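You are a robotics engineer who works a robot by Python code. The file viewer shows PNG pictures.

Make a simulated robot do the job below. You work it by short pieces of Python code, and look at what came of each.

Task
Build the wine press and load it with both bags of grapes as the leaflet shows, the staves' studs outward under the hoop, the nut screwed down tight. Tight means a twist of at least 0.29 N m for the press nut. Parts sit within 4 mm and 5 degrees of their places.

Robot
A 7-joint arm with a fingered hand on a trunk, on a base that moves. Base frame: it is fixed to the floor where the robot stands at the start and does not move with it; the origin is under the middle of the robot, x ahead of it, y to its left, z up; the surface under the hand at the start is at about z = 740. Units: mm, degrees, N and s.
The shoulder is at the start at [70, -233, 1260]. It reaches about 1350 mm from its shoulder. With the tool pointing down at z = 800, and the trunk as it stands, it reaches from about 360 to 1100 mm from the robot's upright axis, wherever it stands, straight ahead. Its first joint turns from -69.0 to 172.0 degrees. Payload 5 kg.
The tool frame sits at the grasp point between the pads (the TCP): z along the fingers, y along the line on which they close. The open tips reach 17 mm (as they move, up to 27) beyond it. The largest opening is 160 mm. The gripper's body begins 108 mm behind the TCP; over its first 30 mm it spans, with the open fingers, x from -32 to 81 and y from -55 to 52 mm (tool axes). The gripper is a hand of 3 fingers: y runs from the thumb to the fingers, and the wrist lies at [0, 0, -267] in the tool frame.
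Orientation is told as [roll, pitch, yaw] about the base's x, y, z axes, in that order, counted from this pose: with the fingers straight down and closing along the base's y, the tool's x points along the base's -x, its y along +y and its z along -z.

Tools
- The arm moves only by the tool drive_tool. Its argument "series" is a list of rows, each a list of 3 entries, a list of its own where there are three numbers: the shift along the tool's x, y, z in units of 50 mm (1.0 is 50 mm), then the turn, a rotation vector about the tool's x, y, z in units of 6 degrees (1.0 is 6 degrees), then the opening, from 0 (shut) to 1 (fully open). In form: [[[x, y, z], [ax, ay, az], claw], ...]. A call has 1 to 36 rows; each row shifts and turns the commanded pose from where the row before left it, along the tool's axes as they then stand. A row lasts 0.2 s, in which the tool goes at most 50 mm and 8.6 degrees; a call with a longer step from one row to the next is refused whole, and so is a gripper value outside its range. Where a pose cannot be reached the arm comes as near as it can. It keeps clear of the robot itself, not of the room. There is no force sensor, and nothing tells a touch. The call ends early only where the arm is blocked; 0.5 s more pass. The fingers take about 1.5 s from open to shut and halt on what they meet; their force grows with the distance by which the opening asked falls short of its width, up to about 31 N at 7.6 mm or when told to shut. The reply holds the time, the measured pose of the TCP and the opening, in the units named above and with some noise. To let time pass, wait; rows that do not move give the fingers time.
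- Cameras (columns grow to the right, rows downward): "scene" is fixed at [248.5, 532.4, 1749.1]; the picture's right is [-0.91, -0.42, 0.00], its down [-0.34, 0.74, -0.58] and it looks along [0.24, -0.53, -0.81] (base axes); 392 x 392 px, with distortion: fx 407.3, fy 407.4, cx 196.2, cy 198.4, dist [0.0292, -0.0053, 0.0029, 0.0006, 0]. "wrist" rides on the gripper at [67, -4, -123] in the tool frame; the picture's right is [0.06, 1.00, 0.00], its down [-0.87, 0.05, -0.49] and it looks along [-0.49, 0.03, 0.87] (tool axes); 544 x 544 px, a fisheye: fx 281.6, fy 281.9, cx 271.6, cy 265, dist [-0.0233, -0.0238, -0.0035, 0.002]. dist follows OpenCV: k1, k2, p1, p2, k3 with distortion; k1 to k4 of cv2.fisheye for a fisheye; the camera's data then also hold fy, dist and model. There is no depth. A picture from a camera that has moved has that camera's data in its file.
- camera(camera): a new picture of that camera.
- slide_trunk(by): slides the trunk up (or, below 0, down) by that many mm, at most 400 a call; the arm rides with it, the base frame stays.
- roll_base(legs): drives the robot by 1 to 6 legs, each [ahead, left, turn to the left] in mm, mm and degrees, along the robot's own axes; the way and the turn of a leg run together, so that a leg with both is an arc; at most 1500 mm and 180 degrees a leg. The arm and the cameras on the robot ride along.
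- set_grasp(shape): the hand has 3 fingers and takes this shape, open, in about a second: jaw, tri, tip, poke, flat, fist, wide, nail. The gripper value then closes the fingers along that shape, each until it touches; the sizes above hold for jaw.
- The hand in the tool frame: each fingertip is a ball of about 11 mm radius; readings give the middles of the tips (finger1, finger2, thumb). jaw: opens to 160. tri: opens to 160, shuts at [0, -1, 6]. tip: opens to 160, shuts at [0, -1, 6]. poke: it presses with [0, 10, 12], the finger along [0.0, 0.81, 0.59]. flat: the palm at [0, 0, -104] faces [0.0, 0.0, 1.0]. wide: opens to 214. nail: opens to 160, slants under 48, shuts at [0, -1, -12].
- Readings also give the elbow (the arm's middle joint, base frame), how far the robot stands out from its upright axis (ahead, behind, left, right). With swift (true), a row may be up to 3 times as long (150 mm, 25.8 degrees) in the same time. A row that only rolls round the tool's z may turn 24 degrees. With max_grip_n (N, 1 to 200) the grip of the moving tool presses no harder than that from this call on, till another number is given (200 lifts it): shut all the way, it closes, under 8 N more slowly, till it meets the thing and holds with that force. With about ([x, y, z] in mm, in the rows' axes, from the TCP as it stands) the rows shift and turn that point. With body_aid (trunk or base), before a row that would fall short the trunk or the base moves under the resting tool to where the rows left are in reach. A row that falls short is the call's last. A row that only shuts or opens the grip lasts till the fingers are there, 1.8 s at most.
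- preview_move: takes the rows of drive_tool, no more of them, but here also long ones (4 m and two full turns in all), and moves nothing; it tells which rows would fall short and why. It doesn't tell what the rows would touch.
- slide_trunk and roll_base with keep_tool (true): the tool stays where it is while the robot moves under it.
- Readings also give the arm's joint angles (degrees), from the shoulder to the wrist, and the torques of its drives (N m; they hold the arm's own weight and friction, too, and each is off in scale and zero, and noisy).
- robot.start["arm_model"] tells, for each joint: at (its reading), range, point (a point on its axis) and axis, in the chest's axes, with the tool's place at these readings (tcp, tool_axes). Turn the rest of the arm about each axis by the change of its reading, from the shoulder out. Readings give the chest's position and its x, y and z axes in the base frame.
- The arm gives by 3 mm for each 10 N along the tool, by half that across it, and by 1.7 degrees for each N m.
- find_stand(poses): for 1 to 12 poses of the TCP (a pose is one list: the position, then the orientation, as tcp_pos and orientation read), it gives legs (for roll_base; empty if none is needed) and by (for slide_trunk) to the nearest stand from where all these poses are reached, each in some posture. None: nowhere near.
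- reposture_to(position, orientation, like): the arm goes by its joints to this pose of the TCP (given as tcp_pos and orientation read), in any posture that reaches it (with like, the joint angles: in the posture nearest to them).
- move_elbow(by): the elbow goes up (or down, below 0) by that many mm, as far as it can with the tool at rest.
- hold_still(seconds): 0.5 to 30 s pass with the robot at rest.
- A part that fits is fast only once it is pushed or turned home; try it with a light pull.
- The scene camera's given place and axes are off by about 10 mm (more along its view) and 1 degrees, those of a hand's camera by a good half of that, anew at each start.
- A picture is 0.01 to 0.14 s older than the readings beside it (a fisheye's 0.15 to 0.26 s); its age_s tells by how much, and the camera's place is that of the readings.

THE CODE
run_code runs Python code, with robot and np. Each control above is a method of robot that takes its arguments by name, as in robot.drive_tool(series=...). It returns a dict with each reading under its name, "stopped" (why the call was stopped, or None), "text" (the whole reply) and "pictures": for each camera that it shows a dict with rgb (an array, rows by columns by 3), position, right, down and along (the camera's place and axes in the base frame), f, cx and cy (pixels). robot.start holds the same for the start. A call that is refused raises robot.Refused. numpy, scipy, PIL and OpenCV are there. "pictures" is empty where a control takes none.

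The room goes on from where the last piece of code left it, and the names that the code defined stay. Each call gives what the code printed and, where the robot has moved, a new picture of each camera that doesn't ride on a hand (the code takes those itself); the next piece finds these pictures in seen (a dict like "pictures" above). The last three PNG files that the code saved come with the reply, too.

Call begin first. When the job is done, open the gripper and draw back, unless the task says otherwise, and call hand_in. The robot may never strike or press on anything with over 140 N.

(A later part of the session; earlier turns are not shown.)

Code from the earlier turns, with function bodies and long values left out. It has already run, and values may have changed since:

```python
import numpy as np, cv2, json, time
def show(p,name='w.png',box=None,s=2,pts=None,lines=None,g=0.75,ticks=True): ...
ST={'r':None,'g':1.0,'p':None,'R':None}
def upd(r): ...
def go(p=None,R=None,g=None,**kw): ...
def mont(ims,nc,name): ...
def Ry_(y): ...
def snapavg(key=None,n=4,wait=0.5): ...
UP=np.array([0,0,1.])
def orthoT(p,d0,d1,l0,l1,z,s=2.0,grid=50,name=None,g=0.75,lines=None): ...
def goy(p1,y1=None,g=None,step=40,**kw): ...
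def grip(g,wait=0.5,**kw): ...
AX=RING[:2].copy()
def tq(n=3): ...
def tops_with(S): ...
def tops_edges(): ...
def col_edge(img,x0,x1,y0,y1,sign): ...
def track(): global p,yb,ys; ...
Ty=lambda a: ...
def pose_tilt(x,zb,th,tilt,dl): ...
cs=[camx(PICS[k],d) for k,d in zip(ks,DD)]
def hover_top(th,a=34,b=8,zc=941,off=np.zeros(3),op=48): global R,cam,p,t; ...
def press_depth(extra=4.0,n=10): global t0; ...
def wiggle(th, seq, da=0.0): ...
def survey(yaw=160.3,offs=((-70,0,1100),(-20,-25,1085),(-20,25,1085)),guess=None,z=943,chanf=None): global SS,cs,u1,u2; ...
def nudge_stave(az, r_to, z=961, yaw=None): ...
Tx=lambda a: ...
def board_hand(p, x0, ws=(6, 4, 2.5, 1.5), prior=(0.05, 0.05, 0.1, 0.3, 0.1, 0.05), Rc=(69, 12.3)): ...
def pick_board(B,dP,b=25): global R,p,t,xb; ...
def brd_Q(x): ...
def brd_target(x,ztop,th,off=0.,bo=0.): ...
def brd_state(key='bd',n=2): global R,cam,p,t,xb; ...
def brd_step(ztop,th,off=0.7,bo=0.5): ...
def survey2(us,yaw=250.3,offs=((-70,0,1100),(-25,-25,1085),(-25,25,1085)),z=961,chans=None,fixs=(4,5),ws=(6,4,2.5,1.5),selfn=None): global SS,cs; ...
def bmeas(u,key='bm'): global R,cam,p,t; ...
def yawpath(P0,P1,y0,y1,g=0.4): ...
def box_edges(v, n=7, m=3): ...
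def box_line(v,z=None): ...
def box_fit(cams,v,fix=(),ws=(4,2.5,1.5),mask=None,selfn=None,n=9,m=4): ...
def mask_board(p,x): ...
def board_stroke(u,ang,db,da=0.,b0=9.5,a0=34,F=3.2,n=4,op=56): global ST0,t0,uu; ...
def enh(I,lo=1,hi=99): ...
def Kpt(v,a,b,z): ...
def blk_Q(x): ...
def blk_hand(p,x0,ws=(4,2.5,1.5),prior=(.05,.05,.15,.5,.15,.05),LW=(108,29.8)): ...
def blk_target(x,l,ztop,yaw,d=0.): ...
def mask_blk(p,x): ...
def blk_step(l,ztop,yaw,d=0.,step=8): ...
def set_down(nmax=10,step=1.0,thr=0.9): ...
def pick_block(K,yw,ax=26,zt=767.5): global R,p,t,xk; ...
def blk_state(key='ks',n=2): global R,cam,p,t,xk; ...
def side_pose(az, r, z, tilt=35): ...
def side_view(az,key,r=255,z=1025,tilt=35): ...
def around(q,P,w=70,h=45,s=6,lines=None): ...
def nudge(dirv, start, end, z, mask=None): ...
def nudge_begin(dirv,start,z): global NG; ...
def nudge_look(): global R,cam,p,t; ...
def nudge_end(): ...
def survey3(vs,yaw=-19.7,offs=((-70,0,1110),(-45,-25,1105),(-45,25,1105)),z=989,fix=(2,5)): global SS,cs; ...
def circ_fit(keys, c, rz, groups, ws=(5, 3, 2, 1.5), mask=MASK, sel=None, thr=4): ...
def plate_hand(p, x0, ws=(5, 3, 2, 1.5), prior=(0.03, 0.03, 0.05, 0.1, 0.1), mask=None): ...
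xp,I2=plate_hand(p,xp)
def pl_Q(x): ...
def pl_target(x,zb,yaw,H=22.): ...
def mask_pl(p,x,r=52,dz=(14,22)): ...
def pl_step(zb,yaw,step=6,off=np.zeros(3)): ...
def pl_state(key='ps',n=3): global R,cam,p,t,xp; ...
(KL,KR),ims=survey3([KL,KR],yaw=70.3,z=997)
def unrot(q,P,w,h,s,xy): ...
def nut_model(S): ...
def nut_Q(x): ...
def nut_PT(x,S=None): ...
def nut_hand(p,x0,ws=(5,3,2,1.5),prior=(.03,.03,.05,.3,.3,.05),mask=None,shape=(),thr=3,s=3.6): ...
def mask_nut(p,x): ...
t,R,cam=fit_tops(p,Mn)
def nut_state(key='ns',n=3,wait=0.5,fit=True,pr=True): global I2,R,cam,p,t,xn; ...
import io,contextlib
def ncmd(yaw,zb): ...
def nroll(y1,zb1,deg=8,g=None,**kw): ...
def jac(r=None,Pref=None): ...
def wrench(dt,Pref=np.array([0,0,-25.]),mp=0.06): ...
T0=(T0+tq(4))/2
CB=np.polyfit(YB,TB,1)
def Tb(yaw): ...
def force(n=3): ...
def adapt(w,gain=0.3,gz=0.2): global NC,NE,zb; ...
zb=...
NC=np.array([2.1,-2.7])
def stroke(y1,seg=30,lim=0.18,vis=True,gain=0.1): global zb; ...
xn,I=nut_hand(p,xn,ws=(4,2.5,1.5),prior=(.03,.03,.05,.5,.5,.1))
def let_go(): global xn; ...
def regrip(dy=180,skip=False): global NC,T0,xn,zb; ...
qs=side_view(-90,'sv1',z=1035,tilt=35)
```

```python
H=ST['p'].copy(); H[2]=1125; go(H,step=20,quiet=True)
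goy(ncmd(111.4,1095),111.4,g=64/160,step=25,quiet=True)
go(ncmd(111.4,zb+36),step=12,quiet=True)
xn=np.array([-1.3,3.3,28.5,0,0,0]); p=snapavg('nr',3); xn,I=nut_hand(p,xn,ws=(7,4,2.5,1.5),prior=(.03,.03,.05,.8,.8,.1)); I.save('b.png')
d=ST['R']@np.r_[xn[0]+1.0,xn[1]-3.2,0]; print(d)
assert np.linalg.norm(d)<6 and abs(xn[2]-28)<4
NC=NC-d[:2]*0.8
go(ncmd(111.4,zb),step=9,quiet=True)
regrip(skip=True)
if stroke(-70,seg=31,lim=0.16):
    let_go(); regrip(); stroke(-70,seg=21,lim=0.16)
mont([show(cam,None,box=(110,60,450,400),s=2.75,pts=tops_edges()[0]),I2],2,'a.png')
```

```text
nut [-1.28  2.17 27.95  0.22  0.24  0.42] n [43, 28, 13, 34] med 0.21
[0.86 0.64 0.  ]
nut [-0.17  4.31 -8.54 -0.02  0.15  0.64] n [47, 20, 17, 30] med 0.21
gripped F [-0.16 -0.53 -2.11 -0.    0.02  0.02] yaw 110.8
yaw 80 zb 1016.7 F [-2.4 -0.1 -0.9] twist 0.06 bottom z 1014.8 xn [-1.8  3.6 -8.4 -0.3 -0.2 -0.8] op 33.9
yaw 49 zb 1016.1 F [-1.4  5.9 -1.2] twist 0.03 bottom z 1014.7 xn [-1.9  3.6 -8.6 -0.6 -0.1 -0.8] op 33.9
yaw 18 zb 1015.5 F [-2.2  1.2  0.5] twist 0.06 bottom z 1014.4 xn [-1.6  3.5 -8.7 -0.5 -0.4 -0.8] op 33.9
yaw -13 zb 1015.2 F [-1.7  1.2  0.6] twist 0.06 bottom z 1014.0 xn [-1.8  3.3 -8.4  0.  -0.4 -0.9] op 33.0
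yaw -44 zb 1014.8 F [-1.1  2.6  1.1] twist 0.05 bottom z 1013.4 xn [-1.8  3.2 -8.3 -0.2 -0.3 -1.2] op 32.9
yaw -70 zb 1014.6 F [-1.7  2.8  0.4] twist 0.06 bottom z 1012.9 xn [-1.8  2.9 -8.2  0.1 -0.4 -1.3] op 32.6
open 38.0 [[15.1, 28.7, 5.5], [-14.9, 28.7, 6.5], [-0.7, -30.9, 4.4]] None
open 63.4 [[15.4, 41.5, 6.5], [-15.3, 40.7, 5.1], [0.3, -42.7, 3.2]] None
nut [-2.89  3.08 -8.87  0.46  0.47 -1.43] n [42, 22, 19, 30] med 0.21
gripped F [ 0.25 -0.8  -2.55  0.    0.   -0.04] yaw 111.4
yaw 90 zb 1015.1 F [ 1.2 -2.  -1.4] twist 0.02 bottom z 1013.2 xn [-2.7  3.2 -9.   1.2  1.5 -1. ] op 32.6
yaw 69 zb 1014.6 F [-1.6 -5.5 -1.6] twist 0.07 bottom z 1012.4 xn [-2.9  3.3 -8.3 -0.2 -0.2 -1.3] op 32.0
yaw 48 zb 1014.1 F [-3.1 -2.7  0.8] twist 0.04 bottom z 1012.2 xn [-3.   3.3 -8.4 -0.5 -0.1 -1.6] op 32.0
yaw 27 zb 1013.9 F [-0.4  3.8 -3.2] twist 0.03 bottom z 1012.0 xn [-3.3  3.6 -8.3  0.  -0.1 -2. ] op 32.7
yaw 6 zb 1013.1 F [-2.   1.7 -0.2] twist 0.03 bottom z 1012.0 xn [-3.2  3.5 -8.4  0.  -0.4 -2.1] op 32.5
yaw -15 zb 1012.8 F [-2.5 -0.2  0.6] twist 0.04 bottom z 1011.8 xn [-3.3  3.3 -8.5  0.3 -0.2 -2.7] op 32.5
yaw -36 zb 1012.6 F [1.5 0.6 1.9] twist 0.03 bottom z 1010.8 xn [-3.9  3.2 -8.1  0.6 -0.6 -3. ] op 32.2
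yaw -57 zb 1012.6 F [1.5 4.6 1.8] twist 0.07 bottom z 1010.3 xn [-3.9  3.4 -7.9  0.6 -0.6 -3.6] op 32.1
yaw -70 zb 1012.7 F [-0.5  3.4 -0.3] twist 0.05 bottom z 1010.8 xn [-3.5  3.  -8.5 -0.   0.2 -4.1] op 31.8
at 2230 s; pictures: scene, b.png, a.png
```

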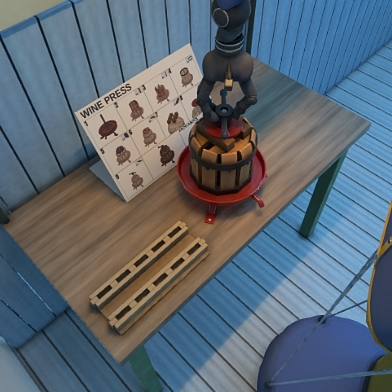

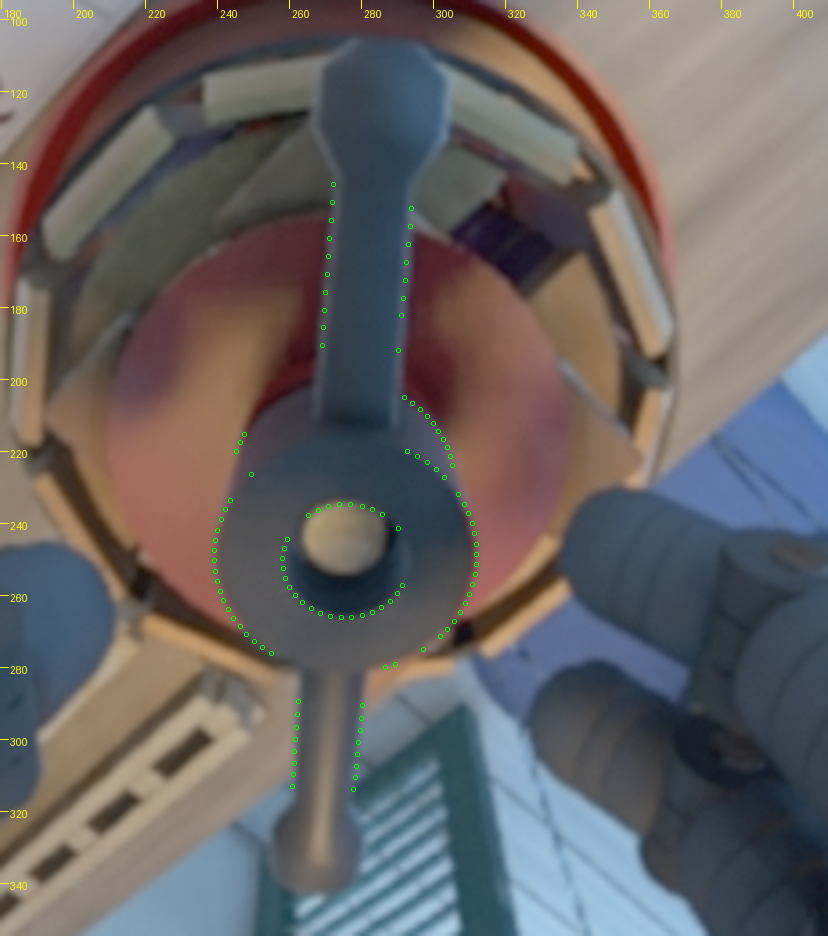

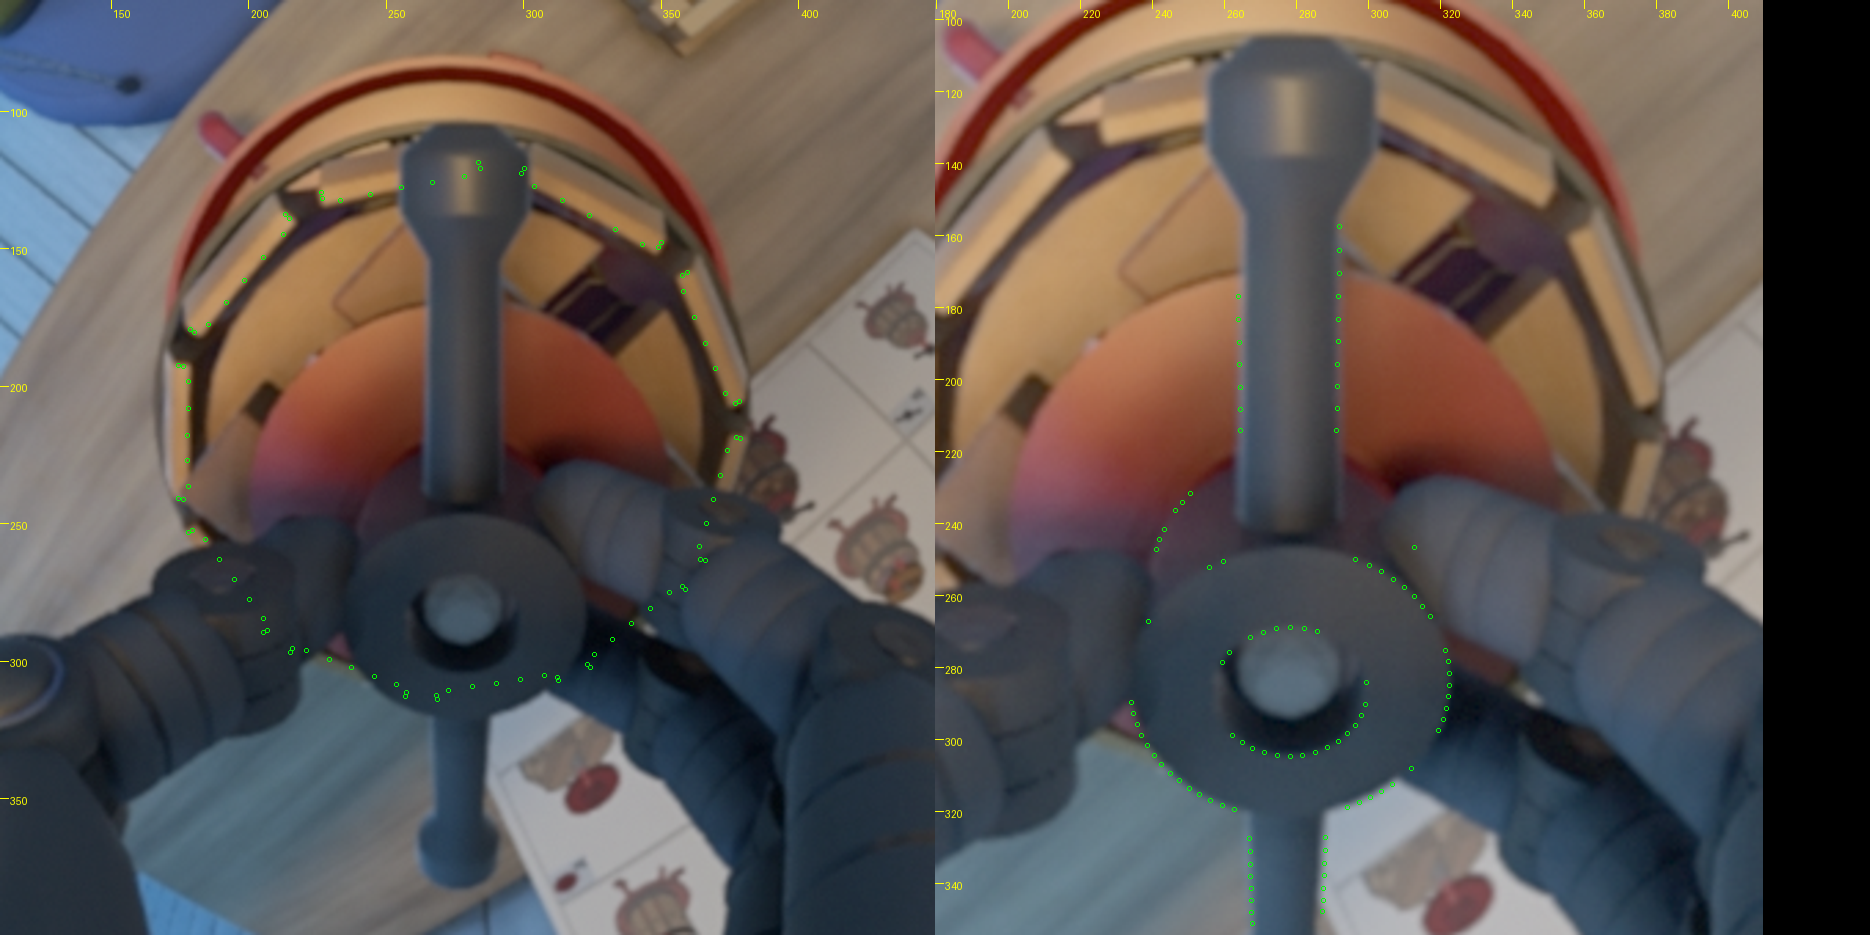

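```python
let_go(); regrip(dy=184); ok=stroke(-70,seg=10,lim=0.13); print(ok)
mont([show(cam,None,box=(110,60,450,400),s=2.75,pts=tops_edges()[0]),I2],2,'a.png')
```

```text
open 38.2 [[15.3, 27.0, 5.9], [-14.8, 29.6, 6.3], [0.3, -31.0, 4.0]] None
open 63.7 [[15.6, 41.7, 5.9], [-15.4, 41.2, 5.7], [1.0, -43.6, 5.5]] None
nut [-1.9   2.59 -8.19  0.33  0.35  0.08] n [41, 20, 15, 29] med 0.25
gripped F [-0.17 -0.51 -1.21 -0.01 -0.01  0.01] yaw 113.9
yaw 104 zb 1012.7 F [ 0.8  2.9 -1.9] twist 0.04 bottom z 1010.6 xn [-1.5  3.1 -8.3  0.4  0.4 -0.4] op 31.8
yaw 94 zb 1012.2 F [-1.6  1.2 -2.2] twist 0.07 bottom z 1010.2 xn [-1.5  3.  -8.1 -0.  -0.3 -0.5] op 31.8
yaw 84 zb 1011.8 F [0.2 3.6 0.9] twist 0.03 bottom z 1010.0 xn [-1.6  2.7 -8.  -0.  -0.3 -0.5] op 31.2
yaw 74 zb 1011.8 F [0.2 2.5 1.4] twist 0.06 bottom z 1009.9 xn [-1.8  2.5 -7.7 -0.4 -0.3 -0.6] op 31.1
yaw 64 zb 1011.8 F [-1.3 -4.1  1.4] twist 0.04 bottom z 1009.8 xn [-1.4  2.4 -7.9 -0.4 -0.4 -0.5] op 31.1
yaw 54 zb 1011.9 F [0.4 3.3 1. ] twist 0.02 bottom z 1009.6 xn [-1.8  2.6 -7.7 -0.2 -0.2 -0.7] op 31.1
yaw 44 zb 1011.9 F [-1.4 -3.8 -0.6] twist 0.08 bottom z 1009.7 xn [-1.6  2.4 -7.5 -0.1 -0.3 -0.7] op 30.5
yaw 34 zb 1011.7 F [-0.8 -3.8  2. ] twist 0.18 bottom z 1009.8 xn [-1.6  2.  -7.9 -0.2 -0.1 -1.7] op 30.6
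False
at 2266 s; pictures: scene, a.png
```

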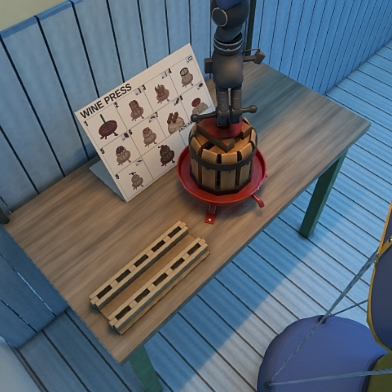

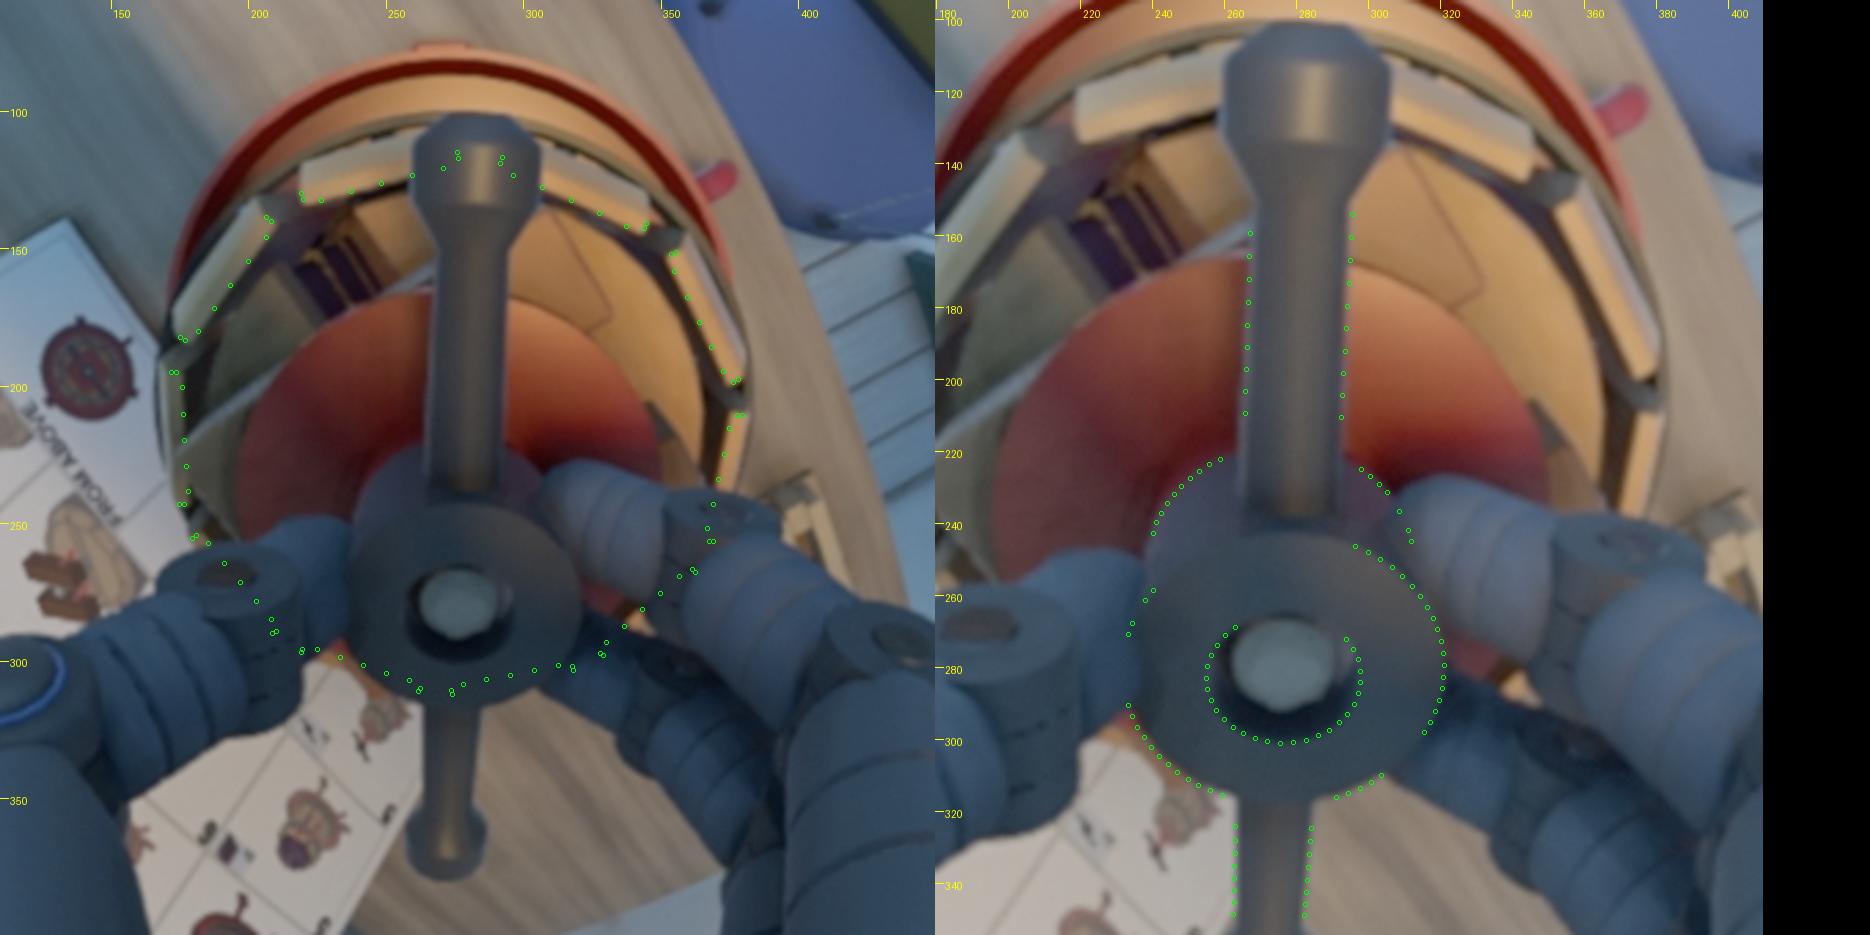

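```python
def nut_ang():
    v=(R@nut_Q(xn))[:,0]; return np.degrees(np.arctan2(-v[1],-v[0]))
TL=[]
def tstep(da,n=6):
    global zb
    yw=ST['yaw']-da
    if da: nroll(yw,zb,deg=1.5)
    w,dt=force(n); b=nut_state(n=3,pr=False); a=nut_ang(); TL.append((yw,a,dt[6],w[5]))
    print('yaw',round(yw,1),'nut angle',round(a,1),'twist',dt[6].round(3),'Mz',w[5].round(3),'F',w[:3].round(1),'z',b[2].round(1),'xn',xn.round(1),'op',ST['r']['opening'])
    return dt[6]
tstep(0); cam_pre=cam
for i in range(5):
    tw=tstep(3)
    if tw>0.33: break
mont([orthoT(c_,-110,110,-110,110,989,s=4,grid=50) for c_ in (cam_pre,cam)],2,'a.png')
```

```text
yaw 33.9 nut angle 36.6 twist 0.188 Mz 0.19 F [-0.8 -4.   1.9] z 1009.7 xn [-1.7  2.  -7.8 -0.3 -0.1 -1.7] op 30.6
yaw 30.9 nut angle 34.2 twist 0.219 Mz 0.218 F [ 0.9  3.4 -1.1] z 1009.7 xn [-1.9  2.2 -7.7 -0.2 -0.3 -2.3] op 30.6
yaw 27.9 nut angle 33.4 twist 0.166 Mz 0.166 F [-0.5  2.8 -1.7] z 1009.6 xn [-2.7  1.9 -7.8 -0.1 -0.3 -4.7] op 30.9
yaw 24.9 nut angle 30.3 twist 0.244 Mz 0.244 F [-1.5  1.7 -1.6] z 1009.9 xn [-3.3  1.5 -8.1 -0.1 -0.1 -4.6] op 31.0
yaw 21.9 nut angle 27.8 twist 0.265 Mz 0.265 F [-1.3  1.2 -1.7] z 1009.6 xn [-3.8  1.5 -8.1  0.  -0.1 -5. ] op 31.0
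yaw 18.9 nut angle 24.8 twist 0.305 Mz 0.308 F [-1.8  0.7 -1.8] z 1009.6 xn [-3.7  1.6 -8.3  0.1 -0.4 -5. ] op 31.4
at 2291 s; pictures: scene, a.png
```

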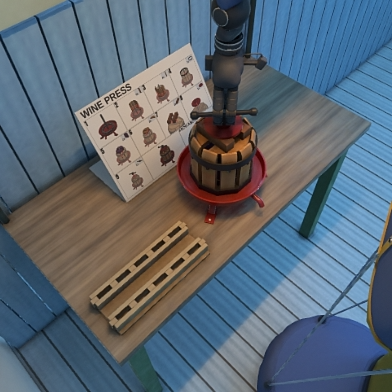

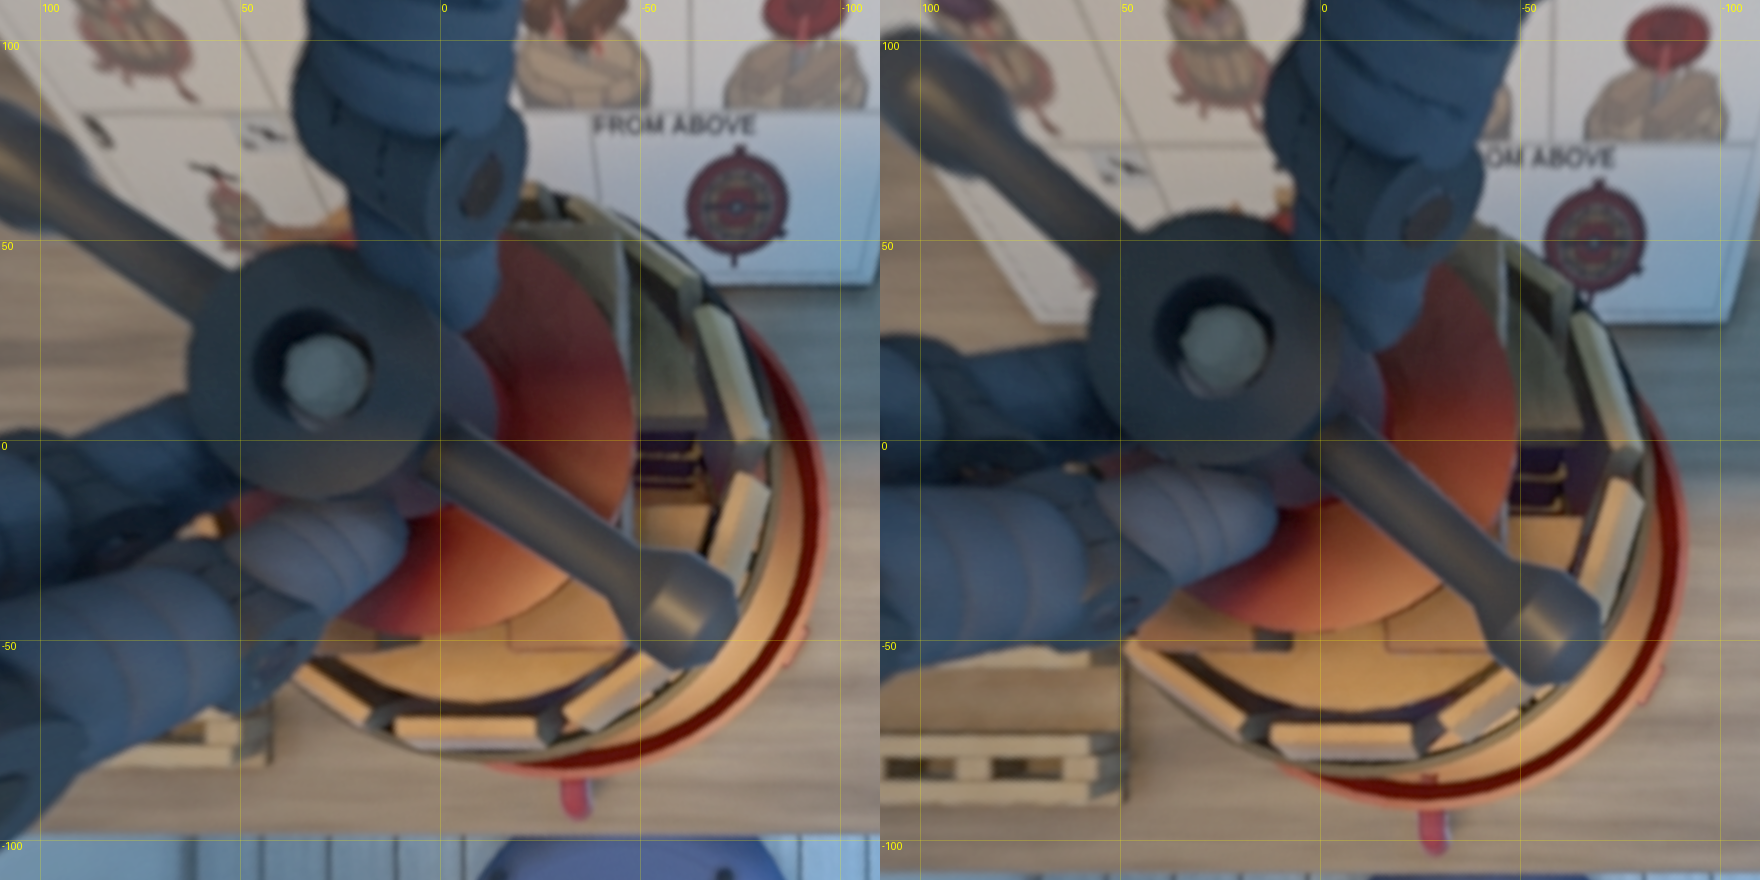

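```python
for i in range(7):
    tw=tstep(3)
    if tw>0.435 or abs(xn[0])>7 or abs(xn[5])>15: break
mont([orthoT(c_,-110,110,-110,110,989,s=4,grid=50) for c_ in (cam_pre,cam)],2,'a.png')
```

```text
yaw 15.9 nut angle 22.1 twist 0.329 Mz 0.329 F [-3.1  0.4 -1.5] z 1009.3 xn [-4.2  1.7 -7.9  0.3 -0.1 -5. ] op 30.7
yaw 12.9 nut angle 19.3 twist 0.4 Mz 0.403 F [-4.5  2.7 -2.2] z 1009.3 xn [-4.4  1.9 -7.7  0.4 -0.4 -5.3] op 30.7
yaw 9.9 nut angle 17.1 twist 0.429 Mz 0.43 F [-4.   2.9 -2.2] z 1009.5 xn [-4.6  2.1 -7.8  0.5 -0.3 -5.7] op 30.5
yaw 6.9 nut angle 13.9 twist 0.456 Mz 0.456 F [-2.4  1.7 -2.1] z 1009.6 xn [-5.1  1.8 -7.8  0.5 -0.6 -5.5] op 30.2
at 2308 s; pictures: scene, a.png
```

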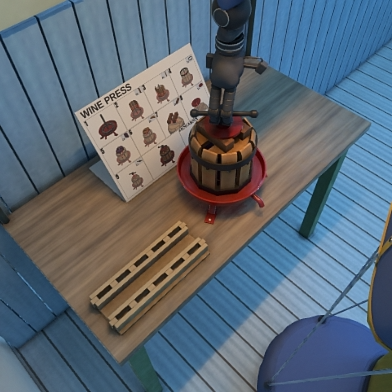

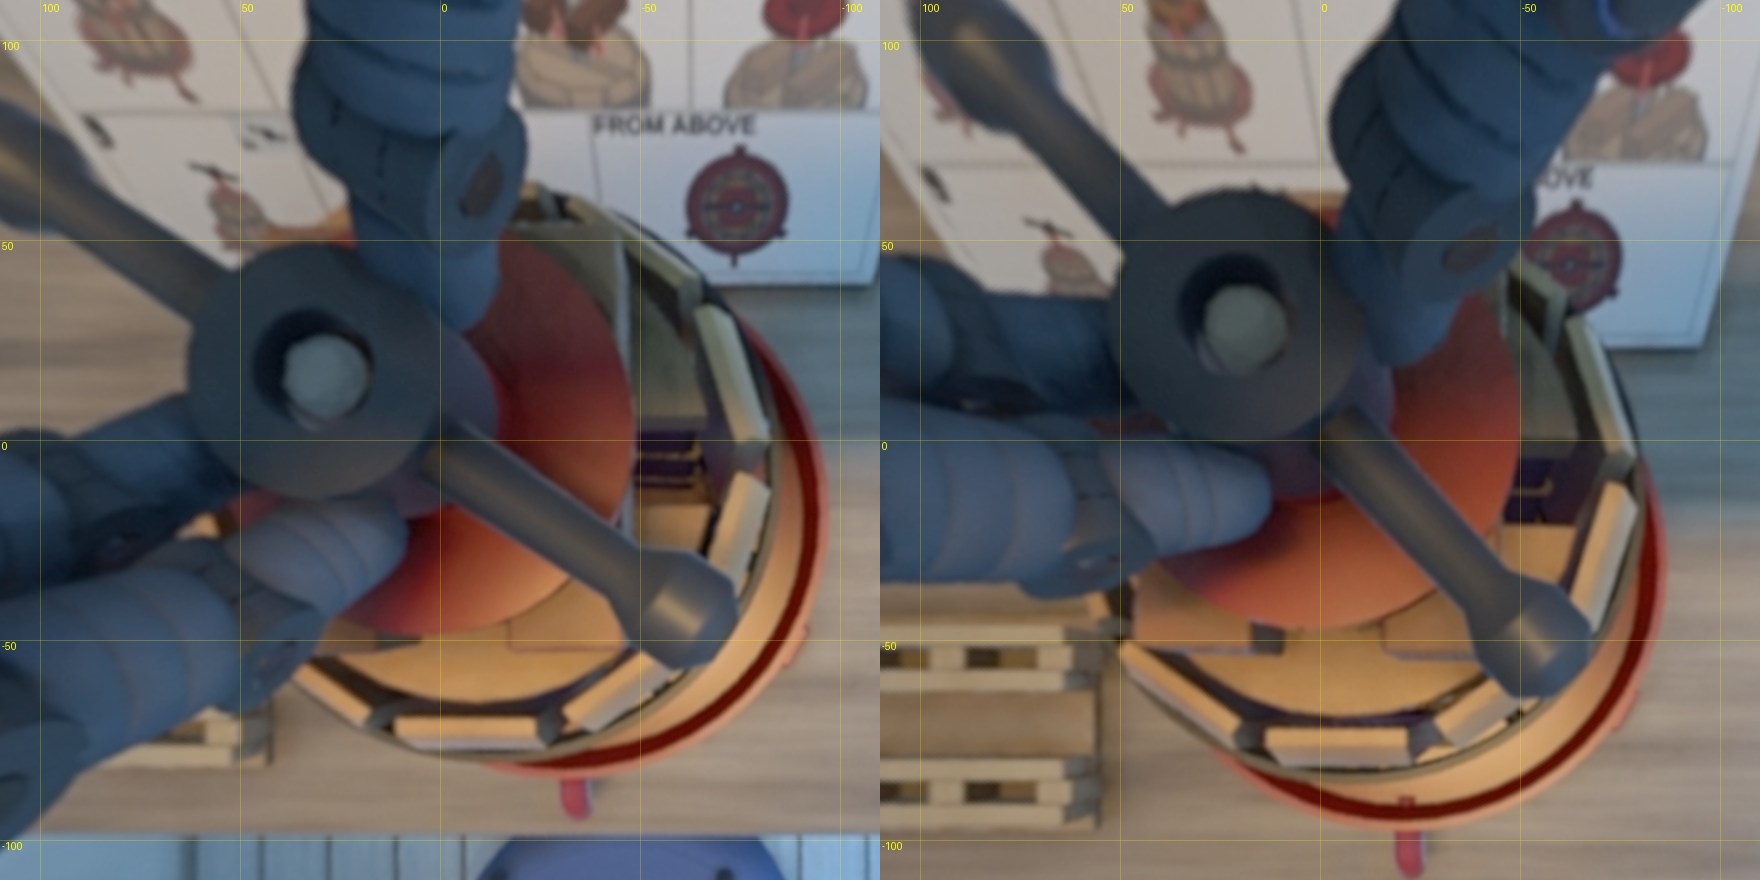

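```python
Th=tq(8); oh=np.mean([upd(robot.hold_still(seconds=0.5))['orientation'][2] for i in range(5)])
grip(40/160,0.5); grip(64/160,0.5)
Te=tq(8); oe=np.mean([upd(robot.hold_still(seconds=0.5))['orientation'][2] for i in range(5)])
print('twist held - empty',(Th-Te)[6].round(3),'wrist wind-up deg',round(oh-oe,2),'->',round((oh-oe)/1.7,2),'N m')
b=nut_state(); print('nut angle',nut_ang())
go(ncmd(ST['yaw'],zb+36),step=9,quiet=True); xn=xn+[0,0,36,0,0,0]
p=snapavg('nr',3); xn,I=nut_hand(p,xn,ws=(4,2.5,1.5),prior=(.03,.03,.05,.5,.5,.1)); b=nut_state(); print('nut angle',nut_ang())
mont([show(cam,None,box=(110,60,450,400),s=2.75,pts=tops_edges()[0]),I2],2,'a.png')
```

```text
open 38.2 [[15.5, 27.2, 4.8], [-14.9, 30.1, 6.2], [-0.2, -28.9, 3.3]] None
open 63.9 [[15.3, 41.6, 6.2], [-14.9, 43.0, 6.2], [0.5, -44.3, 5.1]] None
twist held - empty 0.422 wrist wind-up deg 0.84 -> 0.49 N m
yaw 6.9 bottom [   1.63    0.48 1009.94] tilt [0.5  0.18] xn [-3.34  2.46 -7.79 -0.29 -0.33 -6.43] t-cmd [ 3.  -4.5 -5.6] rd-cmd [ 2.2 -4.1 -4.2] op 63.9 tq [26.54, -7.97, 19.75, 1.05, -0.18, 0.51, -0.47]
nut angle 13.937880386559888
nut [-2.15  2.95 28.13 -0.39  0.13 -7.05] n [44, 19, 18, 20] med 0.2
yaw 6.9 bottom [   1.35    0.52 1009.37] tilt [0.06 0.02] xn [-2.26  2.88 28.09 -0.17  0.13 -6.12] t-cmd [ 3.9 -4.6 -6.2] rd-cmd [ 2.3 -2.7 -5. ] op 63.9 tq [26.1, -8.74, 19.74, 0.43, -0.23, 0.53, -0.47]
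nut angle 13.660829262465873
at 2327 s; pictures: scene, a.png
```

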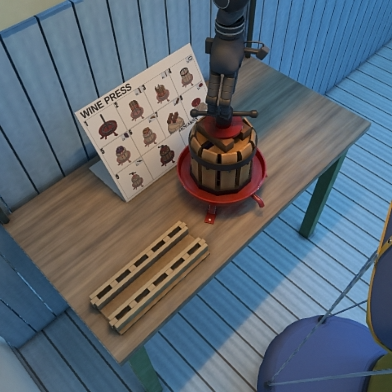

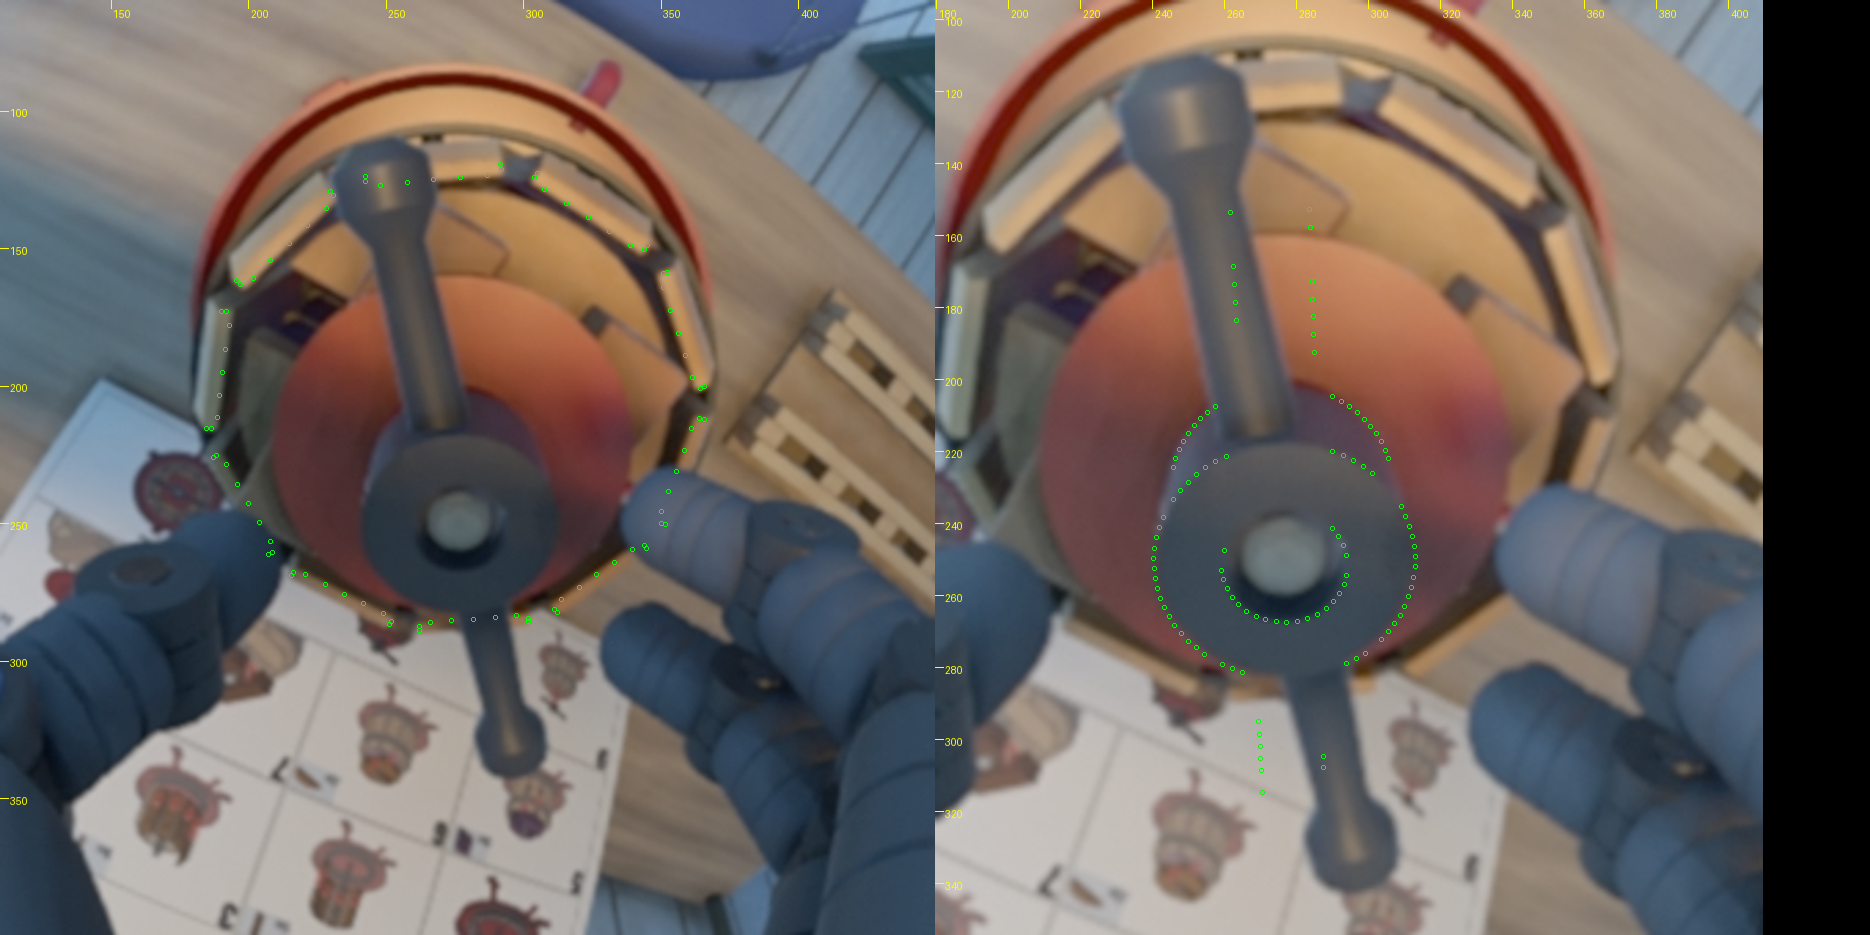

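```python
x0=xn.copy(); x0[5]=-17; xn,I=nut_hand(p,x0,ws=(5,3,2,1.5),prior=(.03,.03,.05,.5,.5,.03)); print('nut angle',nut_ang()); I.save('b.png')
go(np.r_[ST['p'][:2],1115.],step=15,quiet=True)
print(KL,KR)
(vL,vR),ims=survey3([KL,KR],yaw=-19.7,offs=((-70,0,1115),(-45,-25,1112),(-45,25,1112)))
print(vL,vR)
mont(ims,3,'a.png')
```

```text
nut [ -2.26   2.91  28.05  -0.23   0.2  -15.73] n [49, 24, 19, 36] med 0.18
nut angle 23.274483487834303
[ 540.97 -163.33  989.    -18.97  108.92   29.  ] [ 522.16 -220.19  989.    -18.49  108.28   28.99]
az [72, 36, 0, -36, -72, -108, -144, -180, 144, 108]
dr [-0.7 -0.9 -0.9 -0.9 -0.5 -0.2 -0.3  0.1  0.1 -0.1]
dt [ 0.6  0.4 -0.2 -0.7 -0.6 -0.4 -0.2 -0.1  0.5  0.3]
[[ 0.6 -0.4 -1.6]
 [ 0.8  0.1 -1.3]
 [ 0.2 -0.3 -1.6]] 0.13
box [ -0.83  31.03 989.  ] th 0.94 L,W [109.91  29.  ] med 0.31 [20, 11, 13]
box [ -0.18 -30.59 989.  ] th -1.2 L,W [109.29  28.99] med 0.3 [16, 17, 12]
[ 541.8  -161.18  989.    -18.76  109.91   29.  ] [ 521.64 -219.42  989.    -20.9   109.29   28.99]
at 2334 s; pictures: scene, b.png, a.png
```

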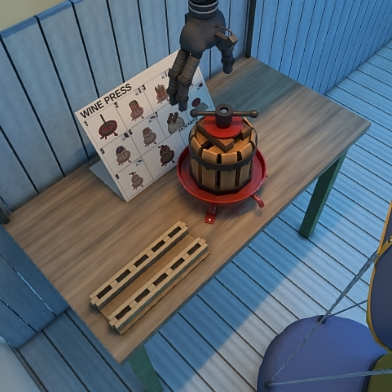

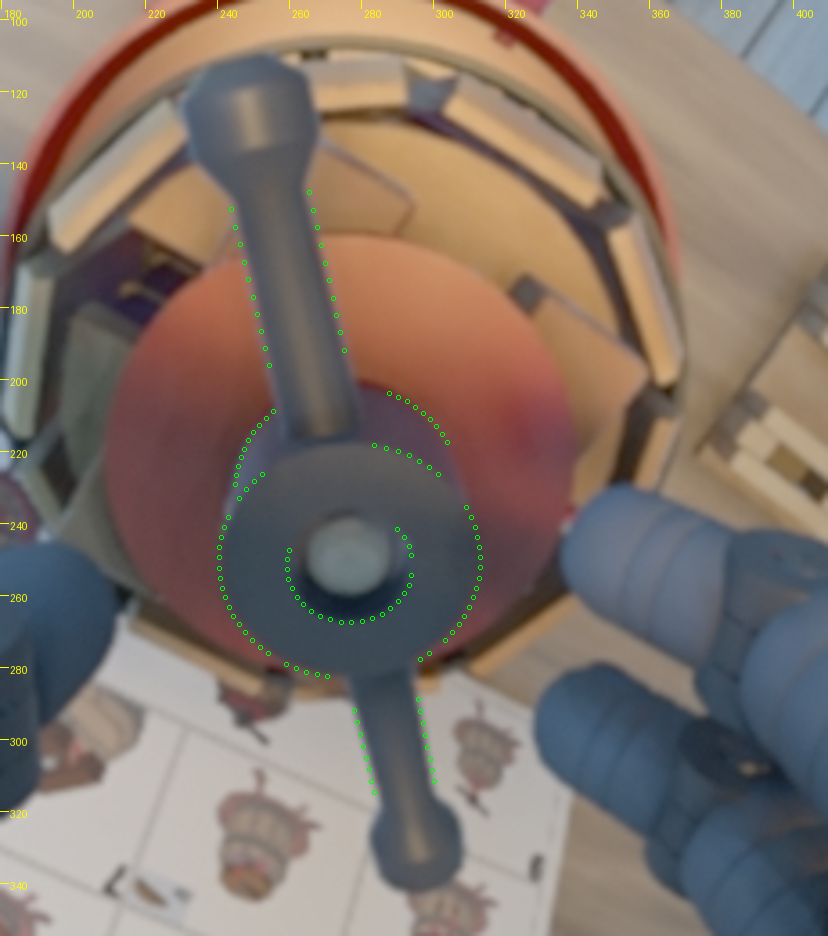

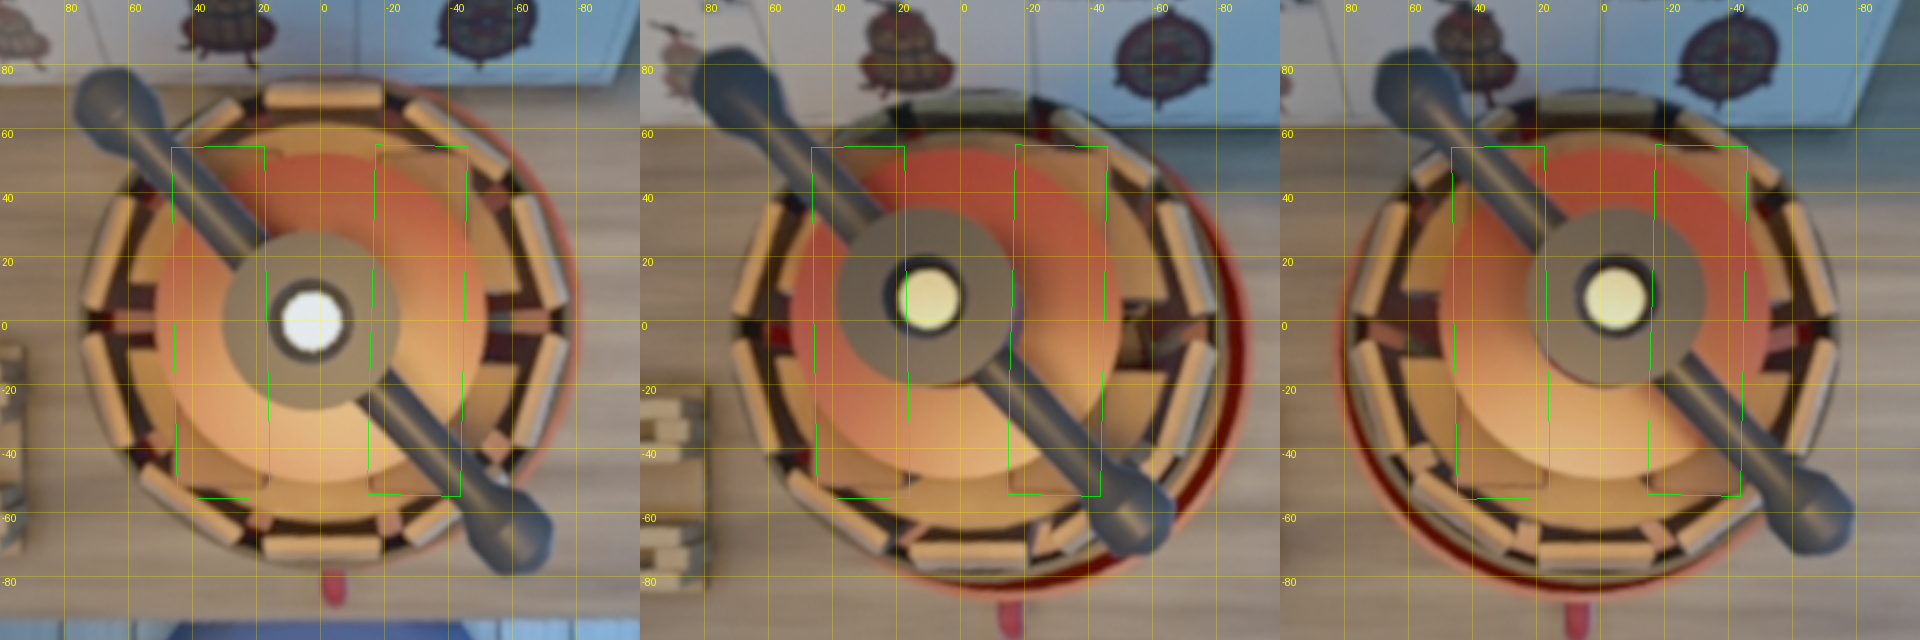

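```python
mont([orthoT(c,-75,75,-75,75,989,s=6,grid=15,g=0.7) for c in cs[1:]],2,'b.png')
go(np.r_[ST['p'][:2],1125.],step=20,quiet=True)
qs=side_view(-90,'sv2',z=1035,tilt=35)
if qs is not None:
    I=around(qs,[AX[0],AX[1],985],w=125,h=95,s=6); I.save('a.png')
```

```text
at 2346 s; pictures: scene, b.png, a.png
```

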